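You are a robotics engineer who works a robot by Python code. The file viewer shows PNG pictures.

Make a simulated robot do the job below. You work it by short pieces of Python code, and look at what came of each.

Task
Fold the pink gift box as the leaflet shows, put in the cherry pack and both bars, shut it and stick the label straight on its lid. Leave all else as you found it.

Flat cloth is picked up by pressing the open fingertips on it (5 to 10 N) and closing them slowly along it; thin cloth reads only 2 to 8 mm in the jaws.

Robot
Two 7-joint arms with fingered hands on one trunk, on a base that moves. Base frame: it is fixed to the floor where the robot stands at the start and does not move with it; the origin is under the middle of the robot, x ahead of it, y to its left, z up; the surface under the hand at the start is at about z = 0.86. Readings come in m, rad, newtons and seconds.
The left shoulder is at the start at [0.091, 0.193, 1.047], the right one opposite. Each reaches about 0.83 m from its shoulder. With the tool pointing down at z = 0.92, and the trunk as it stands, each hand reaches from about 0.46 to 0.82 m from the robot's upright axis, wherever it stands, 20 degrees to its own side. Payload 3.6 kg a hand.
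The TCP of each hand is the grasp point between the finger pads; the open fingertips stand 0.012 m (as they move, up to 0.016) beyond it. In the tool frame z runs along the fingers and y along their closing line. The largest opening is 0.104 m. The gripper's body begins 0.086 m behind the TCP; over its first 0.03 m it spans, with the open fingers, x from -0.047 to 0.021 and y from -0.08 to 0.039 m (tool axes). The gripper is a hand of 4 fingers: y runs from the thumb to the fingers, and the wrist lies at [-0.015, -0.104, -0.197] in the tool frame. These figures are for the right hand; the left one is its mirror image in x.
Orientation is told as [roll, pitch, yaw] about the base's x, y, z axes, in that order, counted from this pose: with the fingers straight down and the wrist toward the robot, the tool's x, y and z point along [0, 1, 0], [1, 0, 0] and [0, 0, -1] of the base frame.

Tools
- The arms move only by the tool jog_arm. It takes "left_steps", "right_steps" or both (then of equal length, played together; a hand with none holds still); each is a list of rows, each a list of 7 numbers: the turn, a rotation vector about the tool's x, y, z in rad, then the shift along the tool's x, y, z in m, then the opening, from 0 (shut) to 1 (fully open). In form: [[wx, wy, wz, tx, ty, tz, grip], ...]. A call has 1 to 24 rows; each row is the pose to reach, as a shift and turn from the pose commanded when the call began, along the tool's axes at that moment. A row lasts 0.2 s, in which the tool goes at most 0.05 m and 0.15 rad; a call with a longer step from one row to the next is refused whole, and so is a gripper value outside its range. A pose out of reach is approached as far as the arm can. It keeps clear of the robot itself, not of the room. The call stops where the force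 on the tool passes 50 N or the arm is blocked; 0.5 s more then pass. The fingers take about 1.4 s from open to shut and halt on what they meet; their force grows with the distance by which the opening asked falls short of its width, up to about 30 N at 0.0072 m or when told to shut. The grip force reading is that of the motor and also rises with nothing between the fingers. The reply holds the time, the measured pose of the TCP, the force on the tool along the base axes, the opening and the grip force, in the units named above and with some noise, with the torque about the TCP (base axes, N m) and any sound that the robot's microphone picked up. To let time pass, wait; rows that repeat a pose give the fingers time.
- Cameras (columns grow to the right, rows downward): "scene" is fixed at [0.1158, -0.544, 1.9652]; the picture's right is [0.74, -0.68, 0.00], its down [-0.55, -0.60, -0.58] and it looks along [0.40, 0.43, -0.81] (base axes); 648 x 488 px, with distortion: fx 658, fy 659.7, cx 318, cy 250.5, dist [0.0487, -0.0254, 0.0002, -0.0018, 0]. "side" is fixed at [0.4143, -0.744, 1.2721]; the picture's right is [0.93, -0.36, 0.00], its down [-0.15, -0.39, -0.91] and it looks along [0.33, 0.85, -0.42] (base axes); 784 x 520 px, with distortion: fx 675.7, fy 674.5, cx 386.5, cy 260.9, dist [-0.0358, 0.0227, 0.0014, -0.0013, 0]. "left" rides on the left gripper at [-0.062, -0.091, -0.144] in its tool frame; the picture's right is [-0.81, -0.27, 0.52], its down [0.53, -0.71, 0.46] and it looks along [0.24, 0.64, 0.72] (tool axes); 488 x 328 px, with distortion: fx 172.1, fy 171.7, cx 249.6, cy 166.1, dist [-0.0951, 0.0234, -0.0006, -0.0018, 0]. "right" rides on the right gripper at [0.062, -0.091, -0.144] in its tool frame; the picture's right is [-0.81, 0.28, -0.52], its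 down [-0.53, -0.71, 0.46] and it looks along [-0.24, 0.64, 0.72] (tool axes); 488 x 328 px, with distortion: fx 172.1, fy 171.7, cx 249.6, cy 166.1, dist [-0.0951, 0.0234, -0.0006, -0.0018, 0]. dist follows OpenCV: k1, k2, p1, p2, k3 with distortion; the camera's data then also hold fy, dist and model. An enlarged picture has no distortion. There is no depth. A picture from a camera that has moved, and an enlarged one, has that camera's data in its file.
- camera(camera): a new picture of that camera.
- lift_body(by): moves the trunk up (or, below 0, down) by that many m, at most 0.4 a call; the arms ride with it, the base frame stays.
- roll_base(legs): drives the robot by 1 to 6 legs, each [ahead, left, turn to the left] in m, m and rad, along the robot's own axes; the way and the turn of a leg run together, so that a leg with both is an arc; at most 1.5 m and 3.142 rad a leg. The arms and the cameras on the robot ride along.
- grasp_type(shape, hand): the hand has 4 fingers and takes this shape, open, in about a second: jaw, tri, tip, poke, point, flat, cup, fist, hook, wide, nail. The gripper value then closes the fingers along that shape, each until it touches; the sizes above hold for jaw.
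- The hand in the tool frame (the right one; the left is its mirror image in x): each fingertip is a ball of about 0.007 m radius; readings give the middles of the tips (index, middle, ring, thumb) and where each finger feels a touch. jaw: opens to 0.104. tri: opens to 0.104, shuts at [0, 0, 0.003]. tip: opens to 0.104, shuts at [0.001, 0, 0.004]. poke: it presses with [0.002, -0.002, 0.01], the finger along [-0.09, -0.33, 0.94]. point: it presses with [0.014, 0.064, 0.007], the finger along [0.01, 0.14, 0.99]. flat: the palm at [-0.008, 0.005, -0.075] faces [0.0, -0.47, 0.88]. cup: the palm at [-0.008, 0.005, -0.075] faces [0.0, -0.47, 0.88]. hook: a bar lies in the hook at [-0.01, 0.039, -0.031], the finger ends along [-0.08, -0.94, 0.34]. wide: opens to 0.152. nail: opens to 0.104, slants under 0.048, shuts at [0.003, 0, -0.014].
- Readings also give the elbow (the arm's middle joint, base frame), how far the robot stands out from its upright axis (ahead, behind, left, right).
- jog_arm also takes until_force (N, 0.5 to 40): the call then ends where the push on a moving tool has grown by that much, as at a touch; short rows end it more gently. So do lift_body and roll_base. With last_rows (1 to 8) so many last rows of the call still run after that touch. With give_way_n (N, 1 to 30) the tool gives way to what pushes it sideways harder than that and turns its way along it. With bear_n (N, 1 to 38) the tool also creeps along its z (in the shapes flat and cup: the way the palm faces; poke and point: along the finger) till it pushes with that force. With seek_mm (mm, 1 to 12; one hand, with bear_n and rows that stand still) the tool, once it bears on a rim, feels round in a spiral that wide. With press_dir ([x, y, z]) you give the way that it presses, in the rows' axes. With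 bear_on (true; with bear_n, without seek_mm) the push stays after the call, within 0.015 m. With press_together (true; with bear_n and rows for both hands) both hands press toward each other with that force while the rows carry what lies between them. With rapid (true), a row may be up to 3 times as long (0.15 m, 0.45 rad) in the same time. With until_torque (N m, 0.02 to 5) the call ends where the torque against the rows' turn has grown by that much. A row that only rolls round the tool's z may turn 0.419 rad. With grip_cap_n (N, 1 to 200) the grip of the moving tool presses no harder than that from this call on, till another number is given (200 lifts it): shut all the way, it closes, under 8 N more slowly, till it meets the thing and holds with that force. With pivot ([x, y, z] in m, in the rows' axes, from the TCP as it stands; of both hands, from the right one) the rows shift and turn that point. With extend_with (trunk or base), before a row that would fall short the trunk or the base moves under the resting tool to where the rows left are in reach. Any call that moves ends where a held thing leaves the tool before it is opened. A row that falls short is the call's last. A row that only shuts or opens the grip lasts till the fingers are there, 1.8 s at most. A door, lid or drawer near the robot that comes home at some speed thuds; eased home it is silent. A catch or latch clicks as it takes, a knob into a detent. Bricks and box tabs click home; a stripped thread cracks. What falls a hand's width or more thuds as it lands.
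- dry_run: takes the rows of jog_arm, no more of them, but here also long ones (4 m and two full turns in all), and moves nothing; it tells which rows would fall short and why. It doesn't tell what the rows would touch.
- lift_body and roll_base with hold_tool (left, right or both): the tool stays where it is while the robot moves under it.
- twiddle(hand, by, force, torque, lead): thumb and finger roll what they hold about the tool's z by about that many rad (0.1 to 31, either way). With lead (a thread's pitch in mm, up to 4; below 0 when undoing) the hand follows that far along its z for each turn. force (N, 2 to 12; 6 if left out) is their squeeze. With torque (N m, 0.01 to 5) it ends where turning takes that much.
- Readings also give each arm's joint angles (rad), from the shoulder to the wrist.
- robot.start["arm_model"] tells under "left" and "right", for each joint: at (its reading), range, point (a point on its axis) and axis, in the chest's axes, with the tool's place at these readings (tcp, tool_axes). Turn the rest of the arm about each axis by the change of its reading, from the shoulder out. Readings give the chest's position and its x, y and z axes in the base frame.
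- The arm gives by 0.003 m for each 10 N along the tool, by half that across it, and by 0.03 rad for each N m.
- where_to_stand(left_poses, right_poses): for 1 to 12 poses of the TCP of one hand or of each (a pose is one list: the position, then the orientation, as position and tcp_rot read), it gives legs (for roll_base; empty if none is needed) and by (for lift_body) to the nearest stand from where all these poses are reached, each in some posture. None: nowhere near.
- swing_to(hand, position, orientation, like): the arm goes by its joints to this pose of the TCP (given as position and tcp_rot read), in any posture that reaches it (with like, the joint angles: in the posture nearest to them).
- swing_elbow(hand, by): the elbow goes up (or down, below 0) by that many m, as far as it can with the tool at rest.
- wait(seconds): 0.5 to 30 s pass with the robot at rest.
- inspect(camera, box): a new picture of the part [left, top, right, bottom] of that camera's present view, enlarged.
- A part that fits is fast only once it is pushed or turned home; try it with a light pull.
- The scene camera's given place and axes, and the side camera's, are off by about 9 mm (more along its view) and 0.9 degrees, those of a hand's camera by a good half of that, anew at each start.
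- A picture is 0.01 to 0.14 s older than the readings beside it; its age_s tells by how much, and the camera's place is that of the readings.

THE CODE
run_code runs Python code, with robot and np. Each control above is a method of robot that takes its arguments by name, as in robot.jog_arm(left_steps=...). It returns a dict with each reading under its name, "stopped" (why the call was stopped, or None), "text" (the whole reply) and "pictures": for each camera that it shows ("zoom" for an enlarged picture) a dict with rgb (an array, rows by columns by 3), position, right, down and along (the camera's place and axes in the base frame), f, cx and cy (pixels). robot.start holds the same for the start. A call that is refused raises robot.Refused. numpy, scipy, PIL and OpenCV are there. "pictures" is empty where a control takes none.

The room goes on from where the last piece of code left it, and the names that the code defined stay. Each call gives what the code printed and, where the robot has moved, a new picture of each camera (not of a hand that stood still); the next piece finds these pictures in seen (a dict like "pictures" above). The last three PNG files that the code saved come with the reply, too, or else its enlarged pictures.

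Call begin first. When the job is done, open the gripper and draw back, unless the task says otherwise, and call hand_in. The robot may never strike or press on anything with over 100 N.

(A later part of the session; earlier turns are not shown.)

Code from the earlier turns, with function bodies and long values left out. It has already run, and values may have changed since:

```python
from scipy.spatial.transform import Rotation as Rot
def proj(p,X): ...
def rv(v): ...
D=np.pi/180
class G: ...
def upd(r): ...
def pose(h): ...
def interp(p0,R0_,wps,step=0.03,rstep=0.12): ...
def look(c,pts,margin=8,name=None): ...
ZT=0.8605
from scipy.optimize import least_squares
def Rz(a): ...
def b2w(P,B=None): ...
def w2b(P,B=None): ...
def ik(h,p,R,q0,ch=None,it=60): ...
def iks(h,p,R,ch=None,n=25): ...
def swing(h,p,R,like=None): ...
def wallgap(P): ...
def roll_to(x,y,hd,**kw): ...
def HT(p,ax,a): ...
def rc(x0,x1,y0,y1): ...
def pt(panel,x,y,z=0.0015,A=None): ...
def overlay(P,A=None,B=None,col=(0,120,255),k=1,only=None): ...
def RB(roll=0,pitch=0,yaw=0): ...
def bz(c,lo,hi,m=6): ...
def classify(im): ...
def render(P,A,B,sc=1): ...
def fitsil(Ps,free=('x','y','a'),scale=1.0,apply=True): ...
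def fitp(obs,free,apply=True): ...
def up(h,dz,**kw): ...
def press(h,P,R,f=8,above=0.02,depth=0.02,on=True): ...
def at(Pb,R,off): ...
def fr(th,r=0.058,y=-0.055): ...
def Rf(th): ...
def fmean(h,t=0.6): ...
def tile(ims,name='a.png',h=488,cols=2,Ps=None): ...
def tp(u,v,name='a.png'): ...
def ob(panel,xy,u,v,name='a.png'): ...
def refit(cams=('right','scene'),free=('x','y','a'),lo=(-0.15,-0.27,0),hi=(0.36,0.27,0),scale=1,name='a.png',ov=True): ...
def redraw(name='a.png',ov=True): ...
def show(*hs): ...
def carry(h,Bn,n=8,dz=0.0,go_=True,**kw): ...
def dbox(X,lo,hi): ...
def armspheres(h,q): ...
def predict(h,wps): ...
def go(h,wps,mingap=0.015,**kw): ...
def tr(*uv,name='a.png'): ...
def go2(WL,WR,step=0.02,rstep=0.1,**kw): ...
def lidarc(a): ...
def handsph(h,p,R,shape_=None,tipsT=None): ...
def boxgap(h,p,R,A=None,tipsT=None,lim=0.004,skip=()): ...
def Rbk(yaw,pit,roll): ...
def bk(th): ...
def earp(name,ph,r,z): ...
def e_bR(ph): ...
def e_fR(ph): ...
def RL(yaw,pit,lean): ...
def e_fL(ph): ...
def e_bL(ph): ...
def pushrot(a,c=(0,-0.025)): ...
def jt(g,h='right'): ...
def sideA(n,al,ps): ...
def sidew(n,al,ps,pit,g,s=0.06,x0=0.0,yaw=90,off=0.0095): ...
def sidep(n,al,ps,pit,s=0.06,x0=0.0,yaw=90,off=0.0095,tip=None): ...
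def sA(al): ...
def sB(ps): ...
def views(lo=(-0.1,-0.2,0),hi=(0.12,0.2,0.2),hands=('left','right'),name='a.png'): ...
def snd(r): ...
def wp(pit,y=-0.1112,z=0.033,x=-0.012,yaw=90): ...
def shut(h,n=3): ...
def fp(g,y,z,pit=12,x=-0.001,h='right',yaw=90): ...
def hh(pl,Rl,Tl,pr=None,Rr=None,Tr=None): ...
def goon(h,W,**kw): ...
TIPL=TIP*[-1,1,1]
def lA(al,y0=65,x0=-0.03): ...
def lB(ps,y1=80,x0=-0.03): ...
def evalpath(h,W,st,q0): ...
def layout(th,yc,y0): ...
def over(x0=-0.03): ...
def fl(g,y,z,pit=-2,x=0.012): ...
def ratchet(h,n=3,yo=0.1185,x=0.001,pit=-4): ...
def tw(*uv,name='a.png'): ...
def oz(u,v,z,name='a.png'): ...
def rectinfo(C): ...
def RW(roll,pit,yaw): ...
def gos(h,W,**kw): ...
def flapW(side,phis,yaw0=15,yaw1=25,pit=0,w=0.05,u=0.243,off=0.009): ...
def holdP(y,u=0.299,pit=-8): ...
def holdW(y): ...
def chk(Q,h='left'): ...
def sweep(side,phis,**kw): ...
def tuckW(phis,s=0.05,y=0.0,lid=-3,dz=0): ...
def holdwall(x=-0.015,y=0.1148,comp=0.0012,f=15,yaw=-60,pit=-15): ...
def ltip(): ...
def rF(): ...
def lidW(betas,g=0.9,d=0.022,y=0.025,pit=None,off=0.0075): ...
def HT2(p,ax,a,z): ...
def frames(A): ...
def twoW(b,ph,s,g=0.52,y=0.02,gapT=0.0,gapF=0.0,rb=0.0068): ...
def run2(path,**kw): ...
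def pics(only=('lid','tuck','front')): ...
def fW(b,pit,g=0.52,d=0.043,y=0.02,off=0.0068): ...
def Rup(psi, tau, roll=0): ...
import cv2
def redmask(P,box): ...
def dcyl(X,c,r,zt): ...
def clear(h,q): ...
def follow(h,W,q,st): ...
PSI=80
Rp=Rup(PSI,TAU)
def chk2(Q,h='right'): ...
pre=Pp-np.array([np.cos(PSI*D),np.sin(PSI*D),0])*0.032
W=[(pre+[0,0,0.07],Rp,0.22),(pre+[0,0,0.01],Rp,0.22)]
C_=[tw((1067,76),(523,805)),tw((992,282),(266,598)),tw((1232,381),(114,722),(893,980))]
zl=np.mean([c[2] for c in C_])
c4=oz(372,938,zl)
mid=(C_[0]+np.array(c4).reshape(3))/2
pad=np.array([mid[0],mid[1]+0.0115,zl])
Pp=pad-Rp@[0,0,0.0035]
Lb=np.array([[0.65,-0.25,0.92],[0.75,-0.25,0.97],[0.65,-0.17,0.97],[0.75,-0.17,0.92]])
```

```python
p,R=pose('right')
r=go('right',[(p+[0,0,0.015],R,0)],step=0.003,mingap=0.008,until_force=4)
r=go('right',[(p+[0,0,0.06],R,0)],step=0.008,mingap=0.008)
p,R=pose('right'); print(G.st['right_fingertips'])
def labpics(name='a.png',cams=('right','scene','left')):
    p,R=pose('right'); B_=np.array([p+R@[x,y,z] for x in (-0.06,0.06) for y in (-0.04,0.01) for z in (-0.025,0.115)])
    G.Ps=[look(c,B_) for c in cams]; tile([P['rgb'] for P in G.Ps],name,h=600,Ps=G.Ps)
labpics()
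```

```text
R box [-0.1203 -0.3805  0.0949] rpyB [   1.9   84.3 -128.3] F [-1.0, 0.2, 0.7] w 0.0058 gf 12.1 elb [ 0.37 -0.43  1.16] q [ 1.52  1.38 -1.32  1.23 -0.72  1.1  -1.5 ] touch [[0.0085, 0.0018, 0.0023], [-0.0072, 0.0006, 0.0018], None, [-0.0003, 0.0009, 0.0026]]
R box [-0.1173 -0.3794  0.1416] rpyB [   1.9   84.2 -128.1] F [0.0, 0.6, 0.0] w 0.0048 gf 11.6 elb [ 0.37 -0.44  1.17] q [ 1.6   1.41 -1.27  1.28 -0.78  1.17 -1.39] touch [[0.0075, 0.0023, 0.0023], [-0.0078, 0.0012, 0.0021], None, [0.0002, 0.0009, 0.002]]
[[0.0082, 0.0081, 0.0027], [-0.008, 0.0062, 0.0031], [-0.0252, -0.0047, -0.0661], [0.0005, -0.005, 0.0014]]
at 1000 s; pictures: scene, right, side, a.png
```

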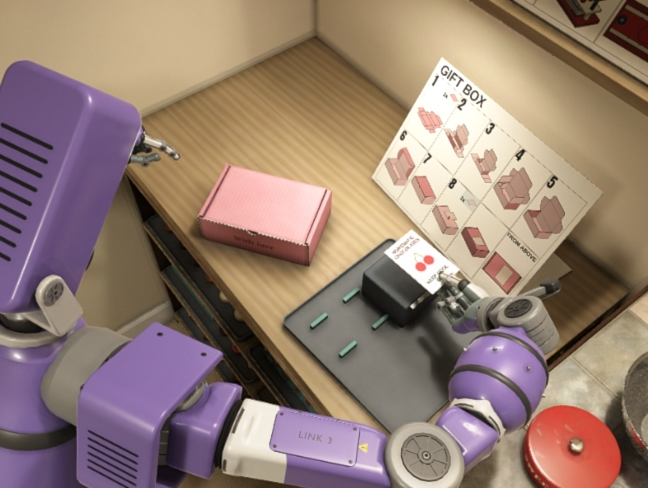

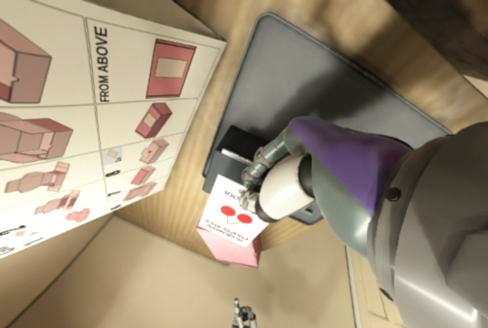

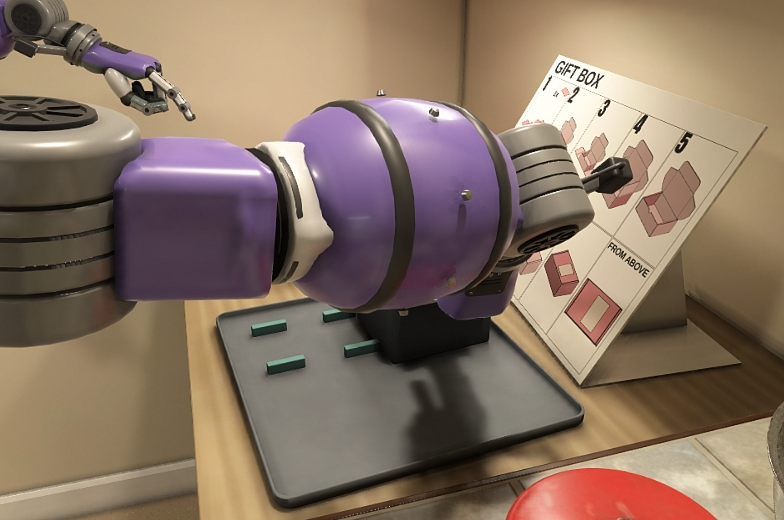

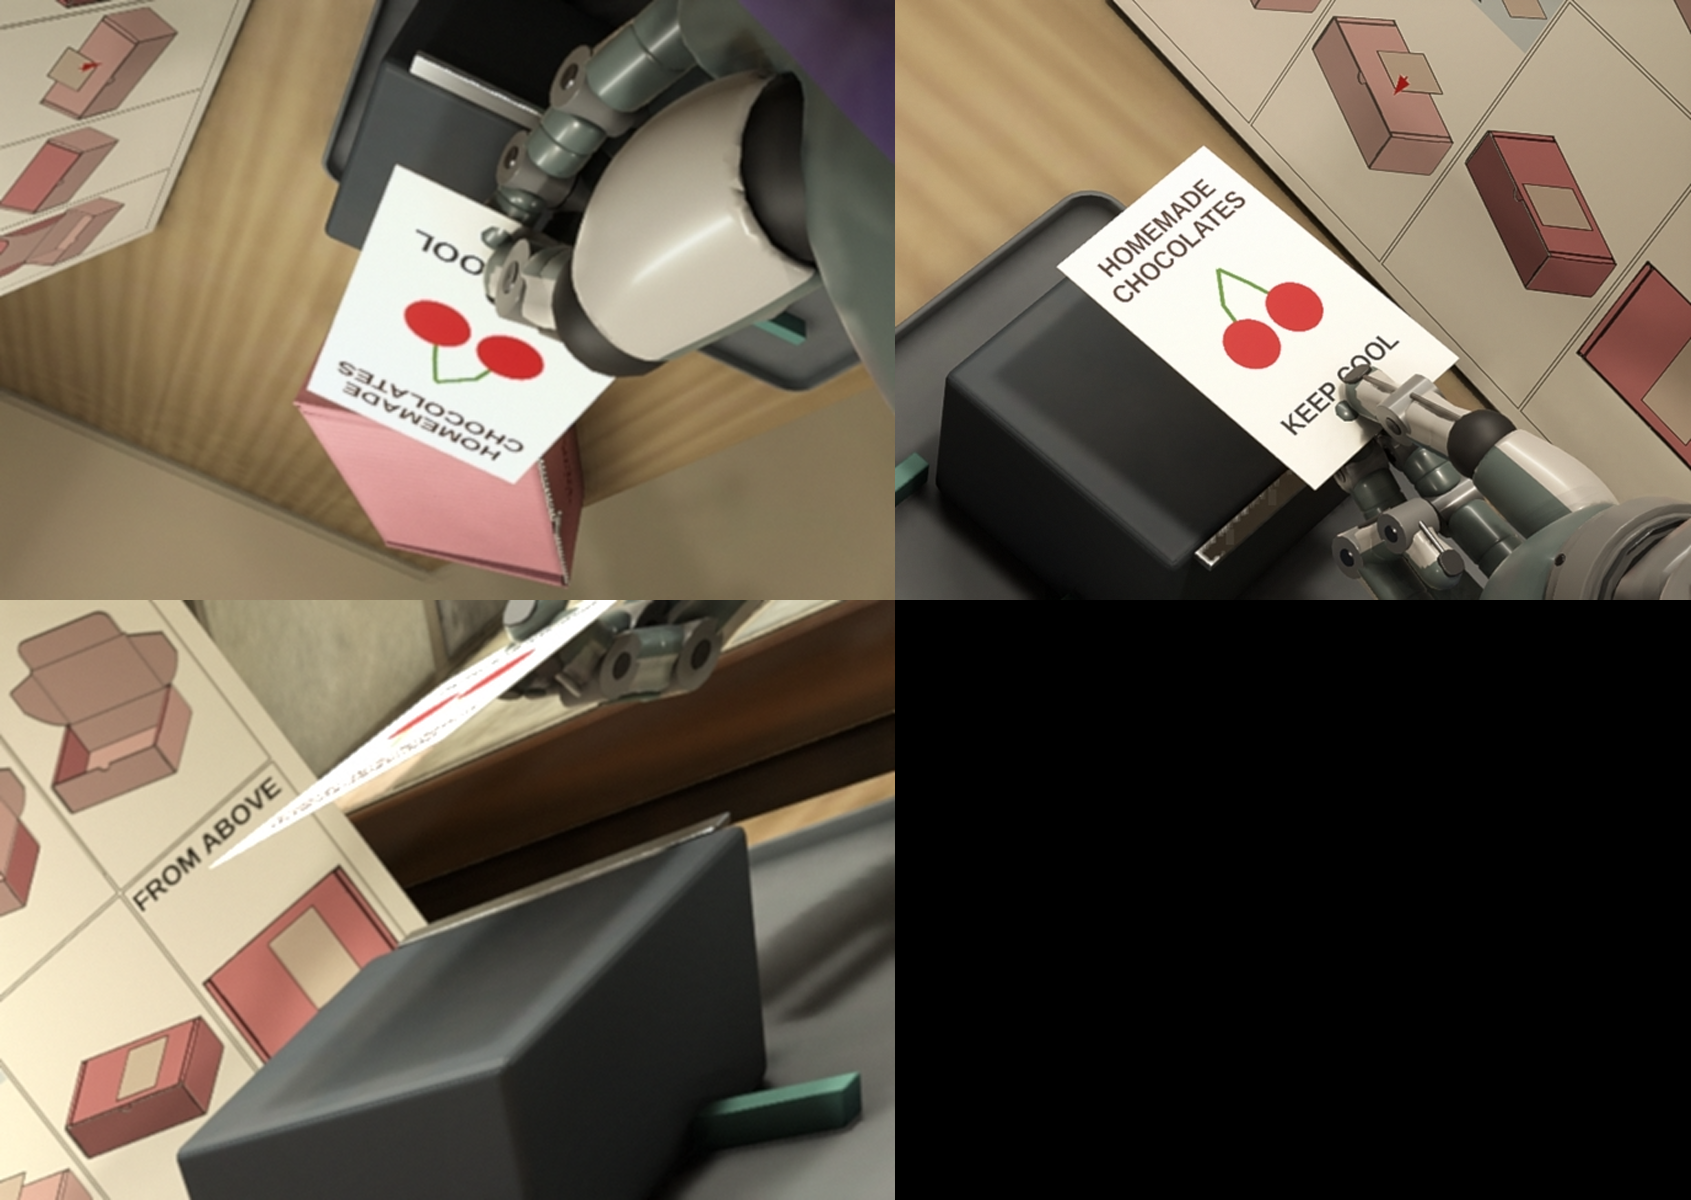

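```python
LL,LW=0.1135,0.076
LC={'TL':(LL/2,LW/2,0),'TR':(LL/2,-LW/2,0),'BL':(-LL/2,LW/2,0),'BR':(-LL/2,-LW/2,0)}
def fitlab(picks,c0,R0_):
    ob_=[(n,*tp(*uv)) for n,uv in picks]
    def f(x):
        Rl=R0_@rv(x[3:]); return np.concatenate([proj(P,c0+x[:3]+Rl@LC[n])[0]-np.array(uv) for n,P,uv in ob_])
    s=least_squares(f,np.zeros(6)); print('res',np.round(s.fun,1)); return c0+s.x[:3],R0_@rv(s.x[3:])
p,R=pose('right')
cL,RLab=fitlab([('TL',(1057,266)),('TR',(1204,146)),('BR',(1460,358)),('BL',(1315,490)),('BR',(397,165)),('TR',(308,388)),('TL',(514,484)),('TL',(208,869))],p+[0,0.045,0],Rz(90*D))
G.lc=R.T@(cL-p); G.lR=R.T@RLab
print(np.round(cL,4),np.round(Rot.from_matrix(RLab).as_euler('ZYX')/D,1),np.round(G.lc,4)); print(np.round(G.lR,3))
for n in LC: print(n,np.round(G.lc+G.lR@LC[n],4))
print('pinch in label',np.round(G.lR.T@(np.array([0,0.001,0.002])-G.lc),4))
def labW(far,tilt,yaw=0,roll=0):
    """far: box-frame point of the middle of the far (top) edge"""
    Rl=Rz(G.B[2]+yaw*D)@rv([0,tilt*D,0])@rv([roll*D,0,0]); c=b2w(far)-Rl@[LL/2,0,0]; Rt=Rl@G.lR.T
    return c-Rt@G.lc,Rt
for tilt in (10,14,18):
    w=labW([0.057,-0.02,0.075],tilt); print(tilt,np.round(w2b(w[0]),4),'z axis',np.round(Rz(-G.B[2])@w[1][:,2],2),boxgap('right',*w,lim=0.02))
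```

```text
res [ -0.9 -22.5   9.2  -9.  -12.4  -0.9 -24.2 -16.  -12.3  -8.4 -22.5 -21.8 -30.9 -19.4  84.3  -6.7]
[ 0.7095 -0.1582  0.9953] [86.9 -4.1  2.9] [-0.002   0.0007  0.0601]
[[-0.119 -0.991  0.063]
 [-0.171 -0.042 -0.984]
 [ 0.978 -0.128 -0.165]]
TL [-0.0464 -0.0106  0.1108]
TR [ 0.0289 -0.0074  0.1205]
BL [-0.0329  0.0088 -0.0002]
BR [0.0424 0.012  0.0095]
pinch in label [-0.0572  0.0054  0.0094]
10 [-0.0551 -0.0143  0.1056] z axis [ 0.93 -0.13 -0.33] {('front', 'f0'): 7, ('front', 'f1'): 9, ('front', 'f2'): 9, ('lid', 'f0'): 8, ('lid', 'tip0'): 9, ('lid', 'f1'): 9, ('lid', 'tip1'): 9, ('tuck', 'f0'): 9, ('tuck', 'f1'): 9}
14 [-0.0527 -0.0143  0.1134] z axis [ 0.91 -0.13 -0.4 ] {('front', 'f0'): 9, ('lid', 'f0'): 9, ('tuck', 'f0'): 9}
18 [-0.0497 -0.0143  0.1209] z axis [ 0.88 -0.13 -0.46] {}
at 1000 s; pictures: none, as the robot has not moved
```

```python
cL,RLab=fitlab([('TL',(1057,266)),('TR',(1204,146)),('BR',(1460,358)),('BL',(1315,490)),('BR',(397,165)),('TR',(308,388)),('TL',(514,484))],p+[0,0.045,0],Rz(90*D))
G.lc=R.T@(cL-p); G.lR=R.T@RLab
print(np.round(cL,4),np.round(Rot.from_matrix(RLab).as_euler('ZYX')/D,1),np.round(G.lc,4)); print(np.round(G.lR,3))
for n in LC: print(n,np.round(G.lc+G.lR@LC[n],4),np.round(proj(G.Ps[2],cL+RLab@LC[n]),0))
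print(tp(208,869)[1])
print('pinch in label',np.round(G.lR.T@(np.array([0,0.001,0.002])-G.lc),4))
for tilt in (8,11,14,18):
    w=labW([0.057,-0.02,0.075],tilt); print(tilt,np.round(w2b(w[0]),4),'z axis',np.round(Rz(-G.B[2])@w[1][:,2],2),boxgap('right',*w,lim=0.02))
```

```text
res [ 0.2  3.5 -0.7  5.  -2.5  3.8 -0.9  1.1 -6.1  1.9 -5.   0.9 -5.1  2.7]
[ 0.699  -0.1695  1.0062] [92.6 -5.   3.5] [-0.0104 -0.0088  0.0461]
[[-0.217 -0.973  0.081]
 [-0.187 -0.041 -0.982]
 [ 0.958 -0.228 -0.173]]
TL [-0.0596 -0.021   0.0918] [[242.  80.]]
TR [ 0.0143 -0.0179  0.1092] [[116. 152.]]
BL [-0.035   0.0002 -0.0169] [[385. -35.]]
BR [0.0389 0.0033 0.0004] [[242.  51.]]
(113.13250000000001, 146.3775)
pinch in label [-0.0464 -0.0004 -0.0012]
8 [-0.0468 -0.0199  0.0897] z axis [ 0.92 -0.23 -0.3 ] {('front', 'f0'): -10, ('front', 'f1'): 1, ('front', 'f2'): 0, ('lid', 'f0'): -8, ('lid', 'tip0'): 0, ('lid', 'f1'): -1, ('lid', 'tip1'): 0, ('lid', 'f2'): 5, ('lid', 'tip3'): 9, ('tuck', 'f0'): -7, ('tuck', 'tip0'): 9, ('tuck', 'f1'): 2, ('tuck', 'f2'): 4}
11 [-0.0459 -0.0199  0.0951] z axis [ 0.91 -0.23 -0.35] {('front', 'f0'): -4, ('front', 'f1'): 7, ('front', 'f2'): 4, ('lid', 'f0'): -2, ('lid', 'tip0'): 6, ('lid', 'f1'): 5, ('lid', 'tip1'): 5, ('lid', 'f2'): 8, ('lid', 'tip3'): 9, ('tuck', 'f0'): 0, ('tuck', 'f1'): 9, ('tuck', 'f2'): 8}
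14 [-0.0447 -0.0199  0.1005] z axis [ 0.89 -0.23 -0.4 ] {('front', 'f0'): 3, ('front', 'f1'): 9, ('front', 'f2'): 9, ('lid', 'f0'): 4, ('lid', 'tip0'): 9, ('lid', 'f1'): 9, ('lid', 'tip1'): 9, ('lid', 'f2'): 9, ('tuck', 'f0'): 6, ('tuck', 'f1'): 9, ('tuck', 'f2'): 9}
18 [-0.0427 -0.0199  0.1075] z axis [ 0.86 -0.23 -0.46] {('front', 'f0'): 9, ('front', 'f2'): 9, ('lid', 'f0'): 9, ('lid', 'tip0'): 9, ('lid', 'f1'): 9, ('lid', 'tip1'): 9, ('tuck', 'f0'): 9}
at 1000 s; pictures: none, as the robot has not moved
```

```python
z=robot.inspect(camera='right',box=[135,28,215,108])['pictures']['zoom']; z2=robot.inspect(camera='side',box=[558,274,630,354])['pictures']['zoom']
print(z['rgb'].shape,z2['rgb'].shape)
tile([z['rgb'],z2['rgb']],h=800)
```

```text
(327, 488, 3) (521, 784, 3)
at 1000 s; pictures: none, as the robot has not moved
```

View /tmp/a.png

```text
The path /tmp/a.png does not exist. Please provide a valid path.
```

```python
from PIL import Image
import os; print(os.getcwd())
im=np.hstack([cv2.resize(z['rgb'],None,fx=2,fy=2,interpolation=cv2.INTER_CUBIC)[:654],cv2.resize(z2['rgb'],(984,654),interpolation=cv2.INTER_CUBIC)])
Image.fromarray(im).save('b.png')
```

```text
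/workdir/runs/start0
at 1000 s; pictures: b.png
```

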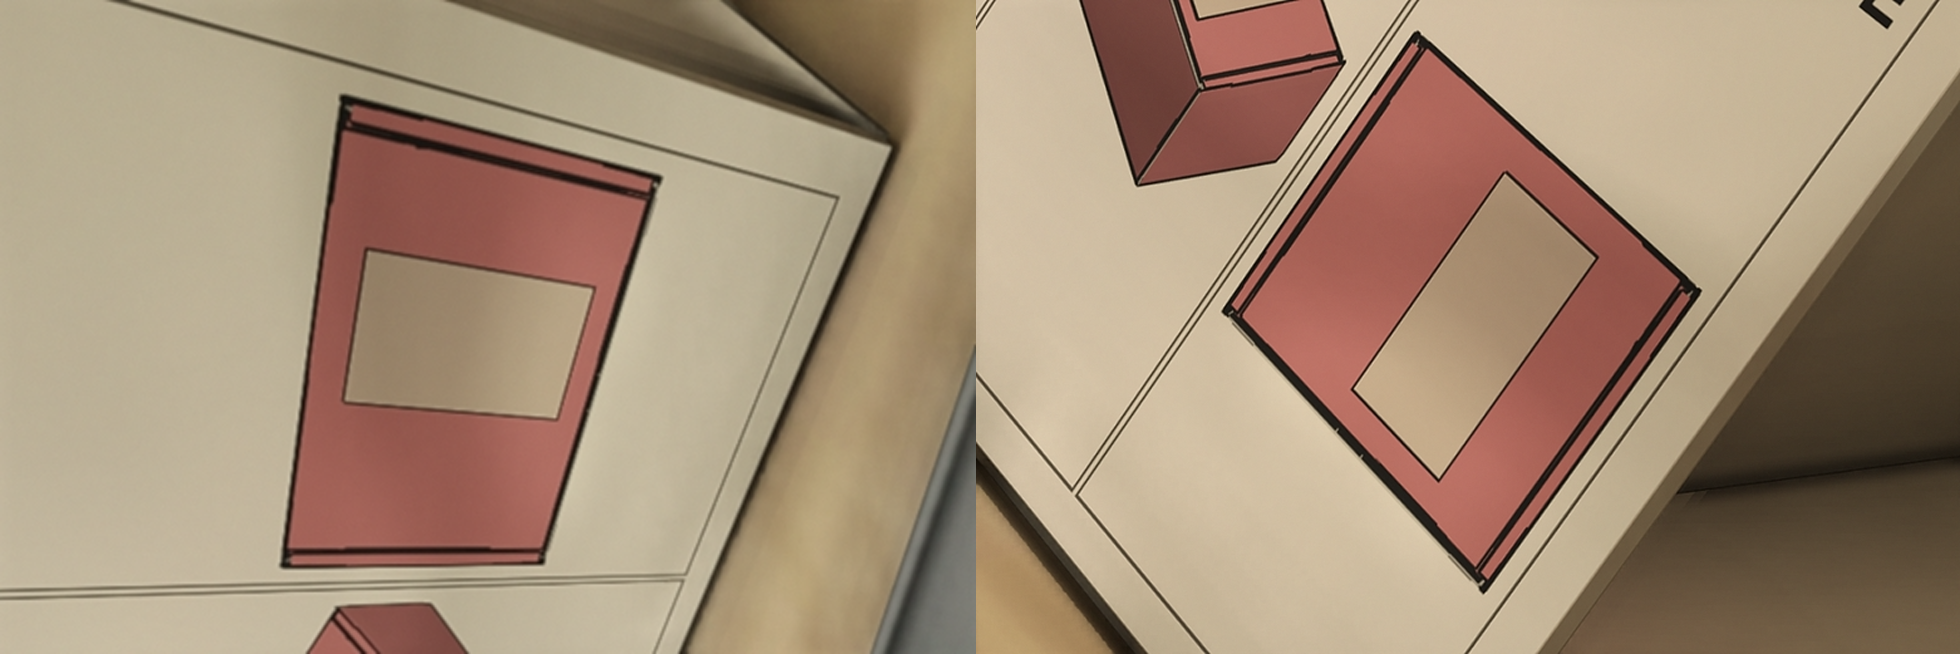

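```python
dst=np.float32([[77,118.5],[77,-118.5],[-77,-118.5],[-77,118.5]])
for a,b in (([(1416,33),(1700,292),(1485,591),(1223,311)],[(1505,172),(1598,258),(1438,481),(1352,388)]),([(282,567),(341,96),(662,178),(544,564)],[(343,402),(367,248),(595,288),(557,420)])):
    Hm=cv2.getPerspectiveTransform(np.float32(a),dst); c=cv2.perspectiveTransform(np.float32([b]),Hm)[0]; print(np.round(c,1).tolist(),c.mean(0))
p,R=pose('right')
wF=labW([0.057,-0.02,0.075+0.04],15)
W=[(p+[-0.01,0.01,0.03],R,0),(np.array([0.66,-0.15,1.06]),Rup(70,22),0),(np.array([0.61,0.0,1.05]),Rup(45,24),0),(*wF,0)]
print(predict('right',W+[labW([0.057,-0.02,0.075],15)]))
print(min((pp+Rr@(G.lc+G.lR@LC[n]))[2] for pp,Rr,_ in interp(p,R,W[:3],0.02,0.1) for n in LC), hh(*pose('left'),None,*wF,None))
```

```text
[[58.29999923706055, 18.5], [58.5, -58.70000076293945], [-58.900001525878906, -58.099998474121094], [-58.099998474121094, 19.0]] [ -0.0523 -19.8271]
[[58.400001525878906, 18.0], [58.0, -59.20000076293945], [-58.0, -58.79999923706055], [-57.900001525878906, 18.299999237060547]] [  0.1128 -20.4419]
{'ok': True, 'near': 'disp', 'gap': 0.08, 'margin': 0.26, 'q': array([ 1.83,  0.4 , -1.52,  1.87, -2.26,  1.69,  1.44]), 'elb': array([ 0.49, -0.16,  1.13])}
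1.0139146204647014 (144, 'f0', 'palm')
at 1000 s; pictures: none, as the robot has not moved
```

```python
r=gos('right',W,step=0.015,rstep=0.06); gos('right',W[-1:]*2)
print(G.st['right_fingertips'])
def boxpics(name='a.png',cams=('scene','side','right','left'),zt=0.15):
    B_=b2w([[x,y,z] for x in (-0.08,0.08) for y in (-0.12,0.12) for z in (0.07,zt)])
    G.Ps=[look(c,B_) for c in cams]; tile([P['rgb'] for P in G.Ps],name,h=620,Ps=G.Ps)
boxpics()
```

```text
R box [-0.0439 -0.0186  0.1439] rpyB [  17.2   64.2 -175.4] F [-0.5, -0.1, -0.3] w 0.0048 gf 12.4 elb [ 0.5  -0.16  1.16] q [ 1.9   0.4  -1.48  1.88 -2.17  1.73  1.43] touch [[0.0086, 0.0013, 0.0019], [-0.0083, 0.001, 0.002], None, [-0.0003, 0.0012, 0.002]]
R box [-0.0424 -0.021   0.1408] rpyB [  18.3   64.2 -174.5] F [0.1, -0.4, -0.1] w 0.0048 gf 12.0 elb [ 0.5  -0.16  1.16] q [ 1.9   0.4  -1.49  1.88 -2.18  1.73  1.43] touch [[0.0086, 0.0021, 0.0021], [-0.0077, 0.0007, 0.0019], None, [-0.0003, 0.0008, 0.0018]]
[[0.0082, 0.0081, 0.0027], [-0.0095, 0.0059, 0.0034], [-0.0252, -0.0047, -0.0661], [-0.0004, -0.0052, 0.0008]]
at 1007 s; pictures: scene, right, side, a.png
```

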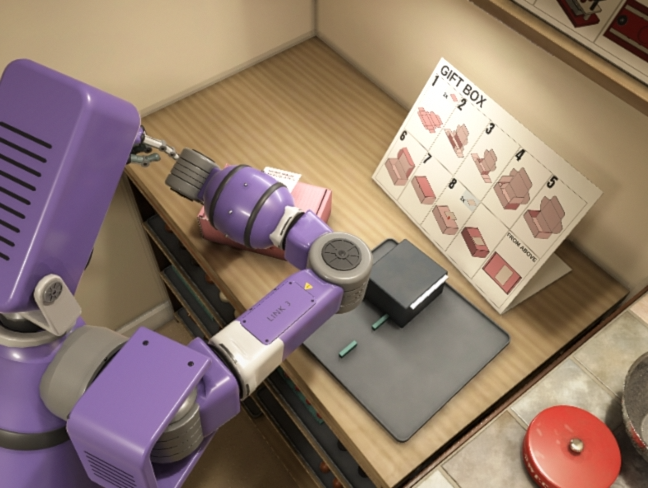

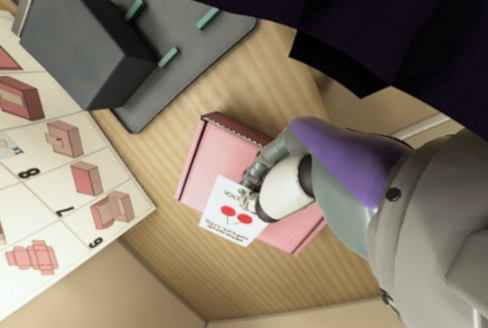

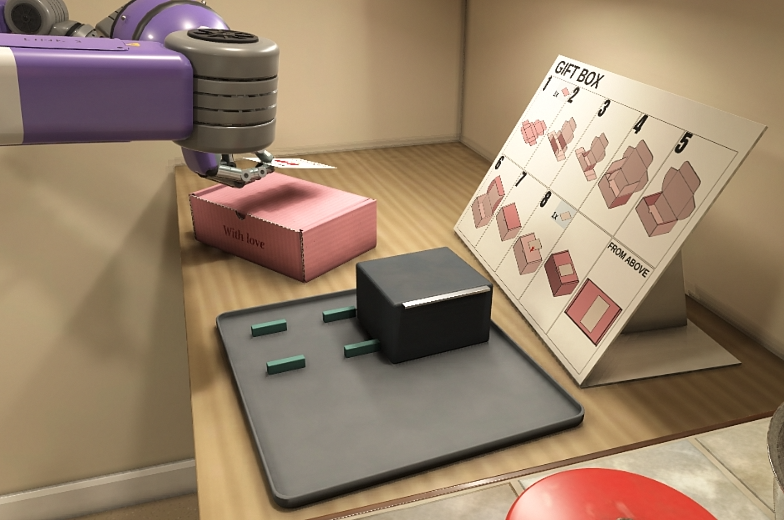

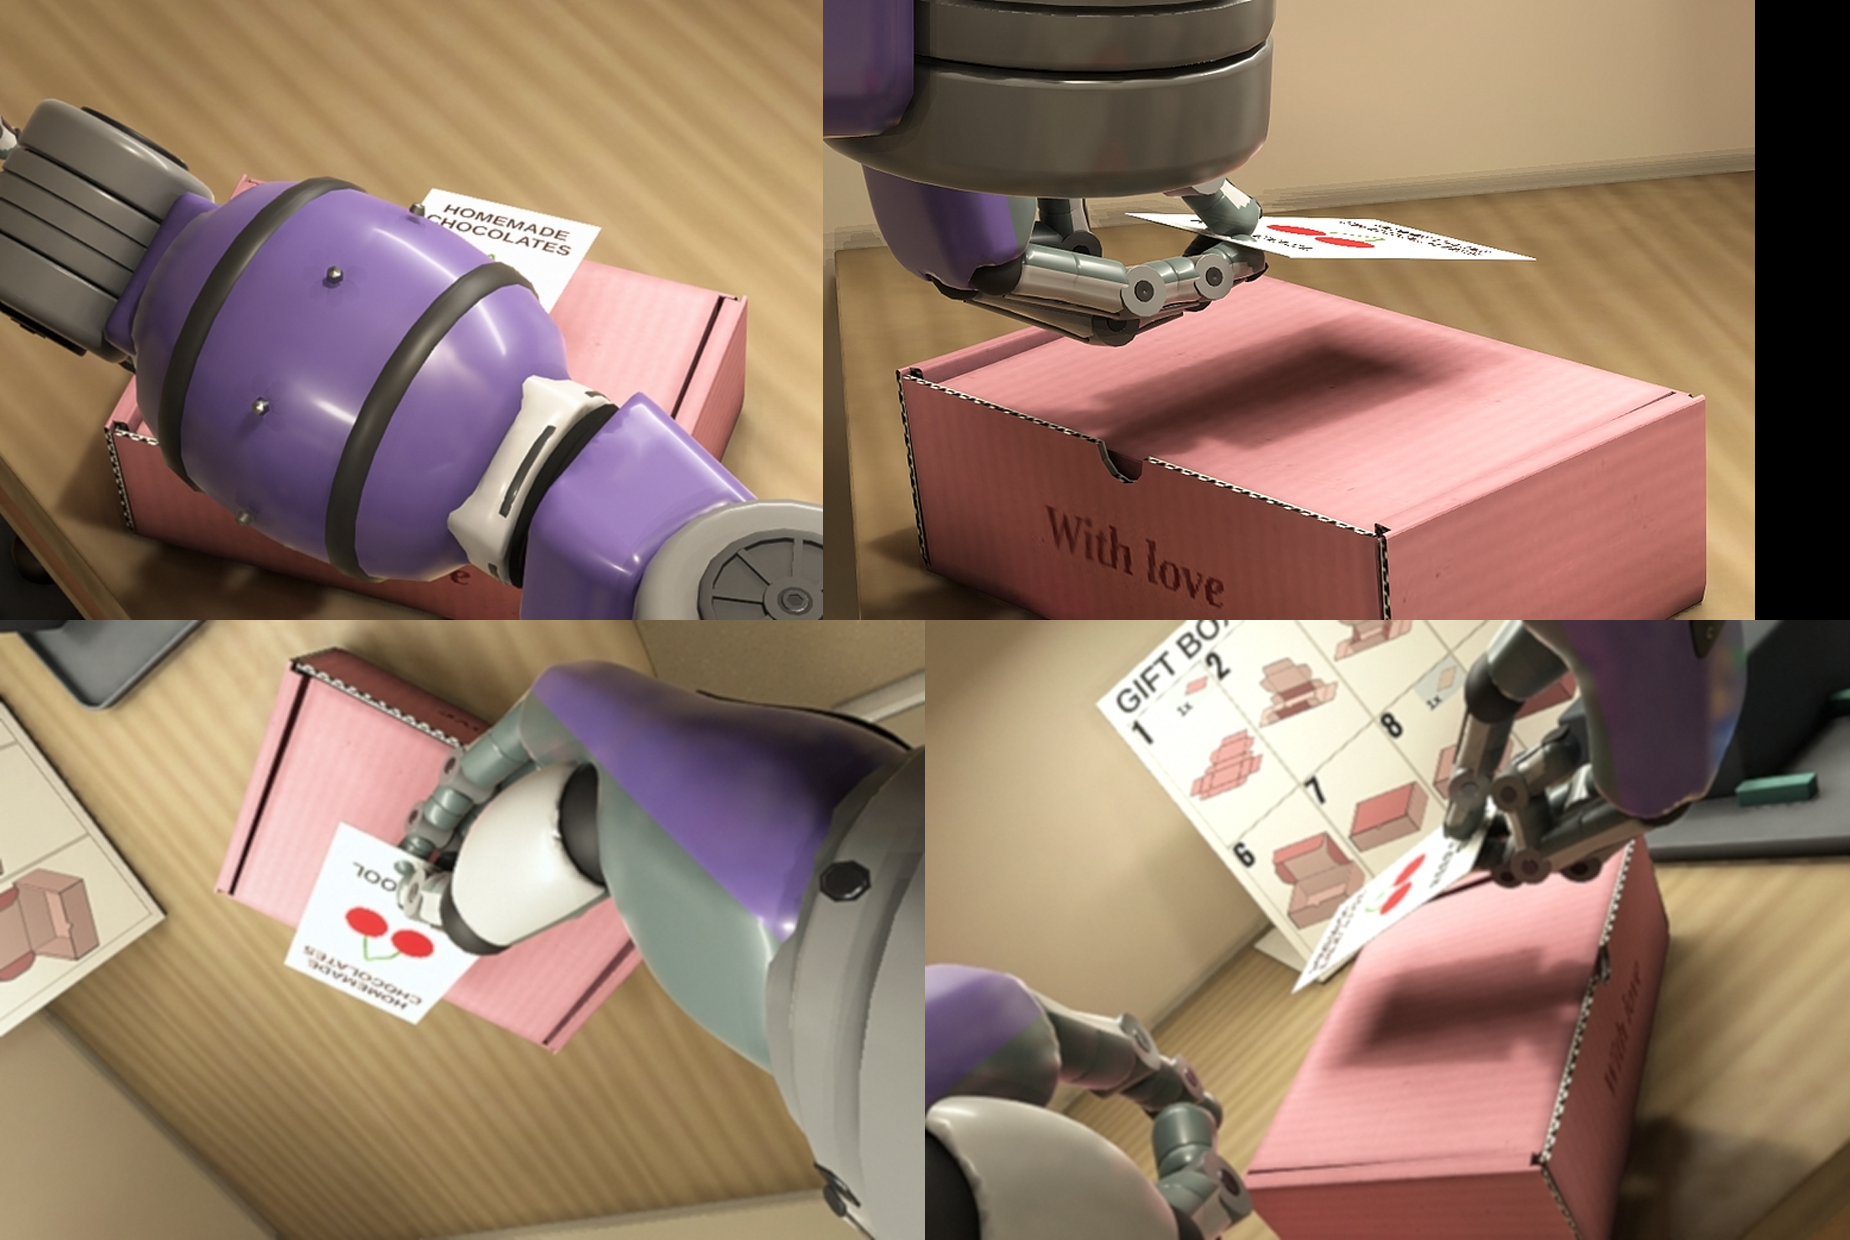

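```python
BC={'FL':(-0.076,0.118,0.075),'FR':(-0.076,-0.118,0.075),'BL':(0.076,0.118,0.075),'BR':(0.076,-0.118,0.075)}
def fitbox(picks):
    ob_=[(n,*tp(*uv)) for n,uv in picks]
    f=lambda x: np.concatenate([proj(P,b2w(BC[n],G.B+x))[0]-np.array(uv) for n,P,uv in ob_])
    s=least_squares(f,np.zeros(3)); B=G.B+s.x; print('B',np.round(B[:2],4),round(B[2]/D,2),'res',np.round(s.fun,1)); return B
sd=[('FL',(898,371)),('FR',(1388,535)),('BR',(1705,396))]; sc=[('FL',(105,424)),('BL',(243,176)),('BR',(746,297))]; rt=[('FR',(289,660)),('BR',(216,893)),('BL',(556,1054))]
for k in (sd,sc,rt): fitbox(k)
Bn=fitbox(sd+sc+rt)
G.B=Bn
p,R=pose('right')
cL,RLab=fitlab([('TL',(431,189)),('TR',(601,227)),('BL',(1125,213)),('TL',(1375,220)),('TR',(1537,259)),('BR',(1292,258)),('BR',(340,822)),('TR',(284,965)),('TL',(416,1025)),('TL',(1291,993))],p+R@G.lc,R@G.lR)
def labrep(cL,RLab):
    print('centre',np.round(w2b(cL),4),'yaw,tilt,roll',np.round(Rot.from_matrix(Rz(-G.B[2])@RLab).as_euler('ZYX')/D,1))
    for n in LC: print('  ',n,np.round(w2b(cL+RLab@LC[n]),4))
labrep(cL,RLab)
G.lc=R.T@(cL-p); G.lR=R.T@RLab
```

```text
B [0.6122 0.1719] 30.53 res [-1.5 -2.3  0.2  0.9  1.2  0.1]
B [0.6124 0.1687] 30.26 res [-1.4  1.9 -0.4 -2.4  1.9 -0. ]
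B [0.6084 0.1693] 30.44 res [-0.1 -0.2 -0.9 -0.3  0.9  1.1]
B [0.6119 0.1696] 30.3 res [-1.1 -0.8 -0.5  3.6  2.3  2.6 -3.1  1.6 -2.1 -2.7  0.1 -0.5 -2.4  2.1 -2.8  0.9 -2.   2.2]
res [-0.1 -0.1 -1.1  1.6  0.5  0.9 -0.2 -0.6 -1.4  0.5 -1.2  0.2 -3.3  1.4 -2.5  0.7 -3.   1.4 -0.4  2.6]
centre [ 0.0033 -0.0197  0.1299] yaw,tilt,roll [-0.1 14.3 -0.4]
   TL [0.0583 0.0182 0.1156]
   TR [ 0.0583 -0.0578  0.1161]
   BL [-0.0516  0.0185  0.1436]
   BR [-0.0517 -0.0575  0.1442]
at 1007 s; pictures: none, as the robot has not moved
```

```python
wD=labW([0.0568,-0.020,0.0775],15); print(boxgap('right',*wD,lim=0.01))
HL=at([0.051,-0.02,0.075+0.0015+0.0075],RB(0,-15,-60),TIPL)
WL=[at([0.04,0.10,0.15],RB(0,-15,-58),TIPL),(HL[0]+[0,0,0.03],HL[1])]
print(predict('left',WL+[HL]),[hh(*w,None,*wD,None) for w in WL+[HL]])
X,rr,nm=handsph('left',*HL); Ll=(X-(wD[0]+wD[1]@G.lc))@(wD[1]@G.lR); d=np.linalg.norm(np.maximum(np.abs(Ll)-[LL/2,LW/2,0],0),axis=1)-rr
print(sorted([(round(float(a),3),b) for a,b in zip(d,nm)])[:6])
gos('right',[(*wD,0)],step=0.005); gos('right',[(*wD,0)]*3)
gos('left',WL)
def labzoom(name='a.png',cams=('scene','side','right','left')):
    B_=b2w([[x,y,z] for x in (-0.075,0.075) for y in (-0.075,0.035) for z in (0.07,0.115)])
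    G.Ps=[look(c,B_) for c in cams]; tile([P['rgb'] for P in G.Ps],name,h=620,Ps=G.Ps)
labzoom()
```

```text
{('front', 'f0'): 7, ('lid', 'f0'): 8}
{'ok': True, 'near': 'wall', 'gap': 0.111, 'margin': 0.55, 'q': array([ 1.59,  0.57, -1.23,  1.47,  1.3 , -0.72, -0.13]), 'elb': array([0.22, 0.4 , 1.09])} [(126, 'cam', 'wrist'), (49, 'cam', 'flange'), (52, 'cam', 'flange')]
[(-0.003, 'tip0'), (0.003, 'f0'), (0.007, 'th'), (0.008, 'tip3'), (0.011, 'f0'), (0.011, 'th')]
R box [-0.0439 -0.0213  0.106 ] rpyB [  17.4   63.7 -175.5] F [0.1, -0.5, -0.2] w 0.0048 gf 11.8 elb [ 0.49 -0.16  1.14] q [ 1.84  0.41 -1.53  1.87 -2.24  1.68  1.44] touch [[0.0081, 0.0022, 0.0022], [-0.0081, 0.0016, 0.0021], None, [0.0004, 0.0008, 0.0021]]
R box [-0.0435 -0.022   0.1021] rpyB [  16.7   63.1 -176.2] F [0.1, -0.2, -0.8] w 0.0048 gf 11.7 elb [ 0.49 -0.16  1.14] q [ 1.83  0.41 -1.52  1.86 -2.23  1.67  1.44] touch [[0.0084, 0.0018, 0.0018], [-0.0081, 0.0013, 0.0024], None, [0.0007, 0.0008, 0.0022]]
L box [0.0327 0.0381 0.0988] rpyB [ -0.4 -14.8 -59.6] F [0.6, 0.0, 0.3] w 0.0961 gf 0.0 elb [0.22 0.41 1.1 ] q [ 1.65  0.59 -1.21  1.5   1.32 -0.78 -0.08] touch None
at 1012 s; pictures: scene, right, left, side, a.png
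```

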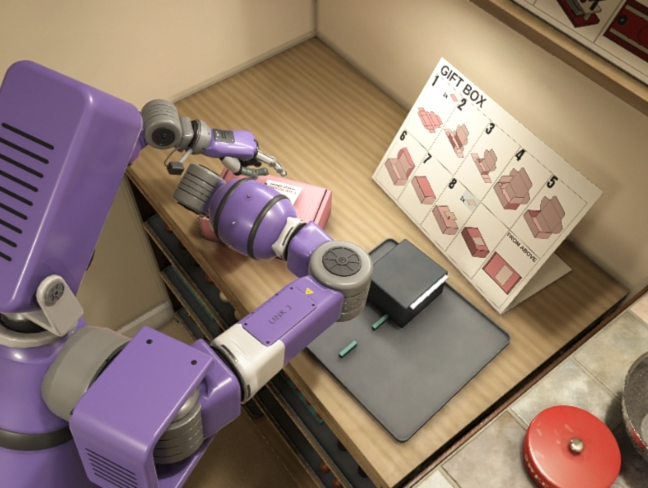

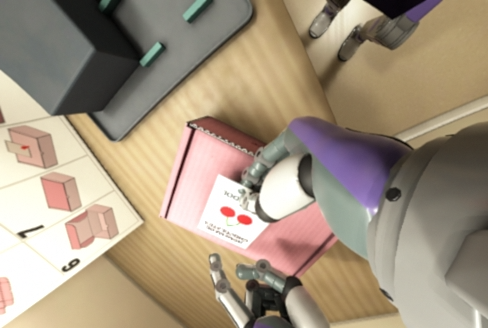

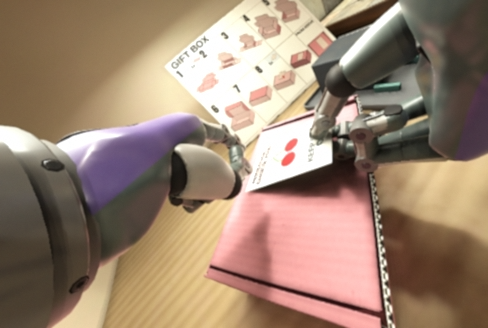

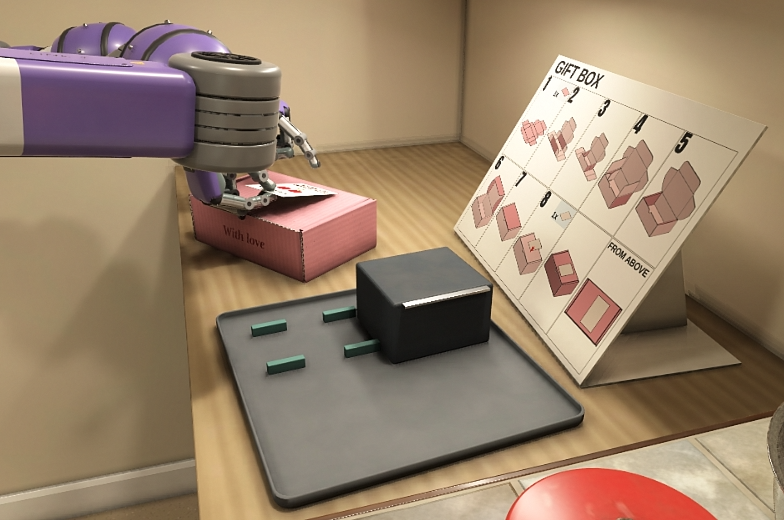

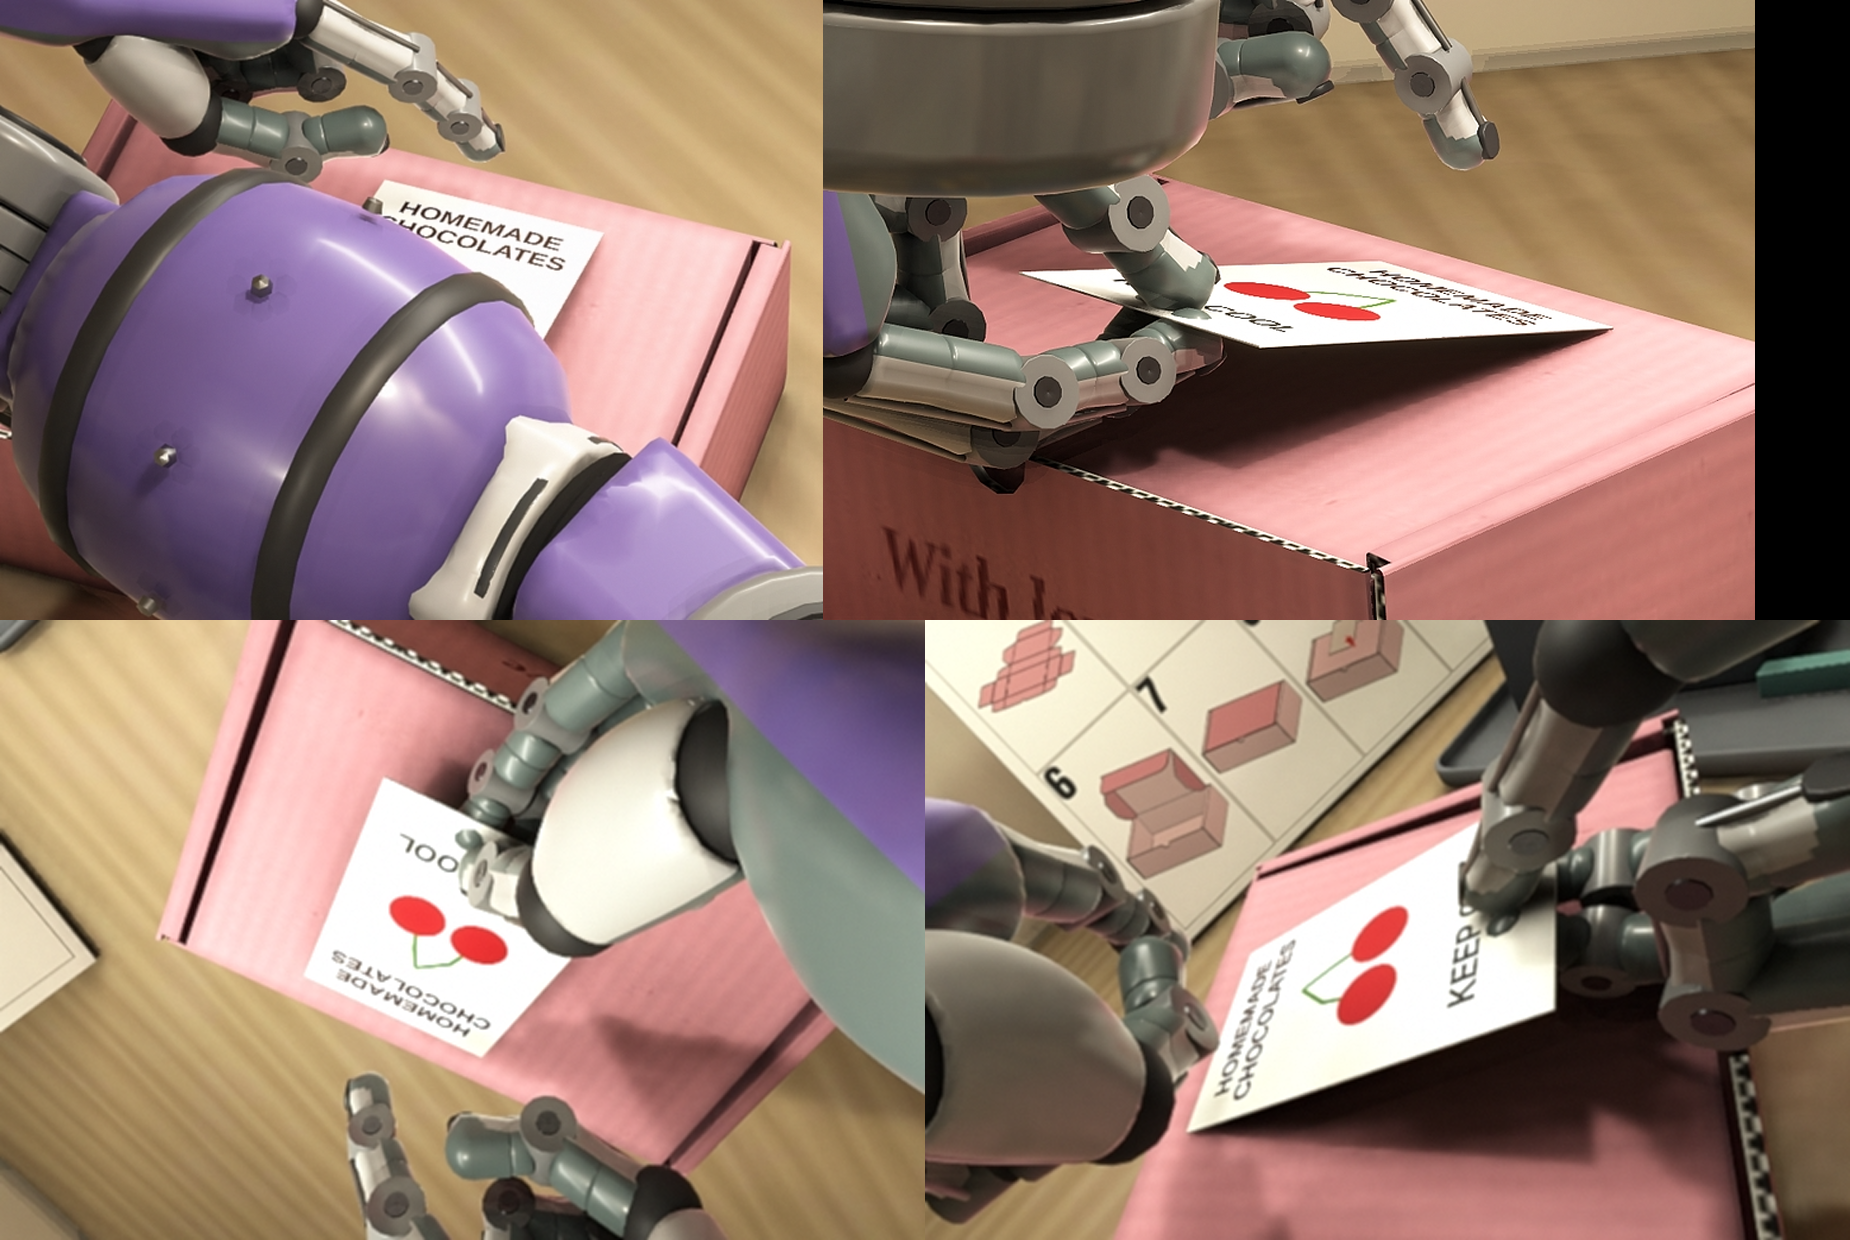

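```python
p,R=pose('right')
cL,RLab=fitlab([('TL',(384,181)),('TR',(603,233)),('BL',(1020,273)),('TL',(1390,261)),('TR',(1613,328)),('BR',(1255,347)),('BR',(383,778)),('TR',(304,974)),('TL',(483,1057)),('TL',(1188,1132)),('BL',(1556,1011))],p+R@G.lc,R@G.lR)
labrep(cL,RLab)
for P,nm,uvs in ((0,'scene',[(384,181),(603,233),(790,242),(410,153)]),(2,'right',[(483,1057),(304,974),(158,937),(668,1172)])):
    print(nm,[np.round(w2b(np.array(oz(*uv,ZT+0.0755)).reshape(3)),4)[:2].tolist() for uv in uvs])
```

```text
res [ 1.   0.8  0.2  2.7 -0.9  1.6 -6.7  0.8  0.1 -0.4  0.2  0.4 -1.8  0.2 -3.8  1.  -4.9  0.8 -2.  -2.  -5.1  1.1]
centre [ 0.0026 -0.0217  0.0905] yaw,tilt,roll [-0.7 13.5 -0.5]
   TL [0.0581 0.0156 0.0769]
   TR [ 0.0573 -0.0604  0.0775]
   BL [-0.0522  0.017   0.1035]
   BR [-0.053  -0.0589  0.1041]
scene [[0.0596, 0.0167], [0.0604, -0.0593], [0.0756, -0.1185], [0.0739, 0.0128]]
right [[0.0569, 0.0189], [0.0571, -0.0583], [0.072, -0.1162], [0.0714, 0.1102]]
at 1012 s; pictures: none, as the robot has not moved
```

```python
G.lc=R.T@(cL-p); G.lR=R.T@RLab
wD=labW([0.0570,-0.0207,0.0755],13.8,yaw=-0.3); print(np.round(w2b(wD[0]),4),boxgap('right',*wD,lim=0.01))
gos('right',[(*wD,0)]*3)
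HL=at([0.050,-0.0207,0.075+0.0015+0.0075],RB(0,-15,-60),TIPL)
gos('left',[(HL[0]+[0,0,0.008],HL[1])]*3,quiet=True); ltip()
r=go('left',[(HL[0]+[0,0,-0.006],HL[1])],step=0.0015,until_force=2); ltip()
p,R=pose('left'); r=go('left',[(p,R)]*4,bear_n=4,bear_on=True,press_dir=[float(v) for v in R.T@[0,0,-1]]); ltip(); show('right')
labzoom()
```

```text
[-0.0442 -0.021   0.1009] {('front', 'f0'): 4, ('lid', 'f0'): 5, ('tuck', 'f0'): 8}
R box [-0.044  -0.0208  0.1002] rpyB [  15.7   63.  -176.5] F [0.2, -0.2, 0.2] w 0.0044 gf 12.0 elb [ 0.5  -0.16  1.14] q [ 1.86  0.41 -1.54  1.87 -2.21  1.65  1.44] touch [[0.0076, 0.0018, 0.0023], [-0.0086, 0.0008, 0.0018], None, [-0.0004, 0.0005, 0.0014]]
ltip [ 0.0503 -0.0195  0.0935] [ 0.6  0.9 -0.1]
L box [0.0307 0.037  0.0672] rpyB [ -0.3 -15.1 -60. ] F [0.2, 1.0, 3.0] w 0.0 gf 0.0 elb [0.22 0.4  1.08] q [ 1.59  0.58 -1.22  1.48  1.3  -0.72 -0.13] touch [[-0.0154, 0.0608, 0.005], None, None, None]
   >> stopped in row 9 (left hand): the force on the tool changed by as much as was asked; the commanded pose now lies on the row's line, as far along as the tool got []
ltip [ 0.049  -0.0227  0.0839] [0.7 0.8 3. ]
L box [0.0319 0.0366 0.066 ] rpyB [ -0.4 -15.5 -60.1] F [-0.3, 0.5, 3.7] w 0.0961 gf 0.0 elb [0.22 0.41 1.08] q [ 1.59  0.58 -1.22  1.47  1.3  -0.72 -0.13] touch [[-0.0156, 0.0624, 0.004], None, None, None]
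ltip [ 0.05   -0.0231  0.0836] [-0.   0.6  3.7]
R box [-0.0441 -0.0208  0.1002] rpyB [  15.5   63.  -176.6] F [0.0, -0.3, 0.0] w 0.0035 gf 12.0 elb [ 0.5  -0.16  1.14] q [ 1.86  0.41 -1.54  1.87 -2.21  1.65  1.44] touch [[0.0091, 0.0018, 0.0021], [-0.0076, -0.0002, 0.0014], None, [0.0009, 0.0003, 0.0022]]
at 1017 s; pictures: scene, left, side, a.png
```

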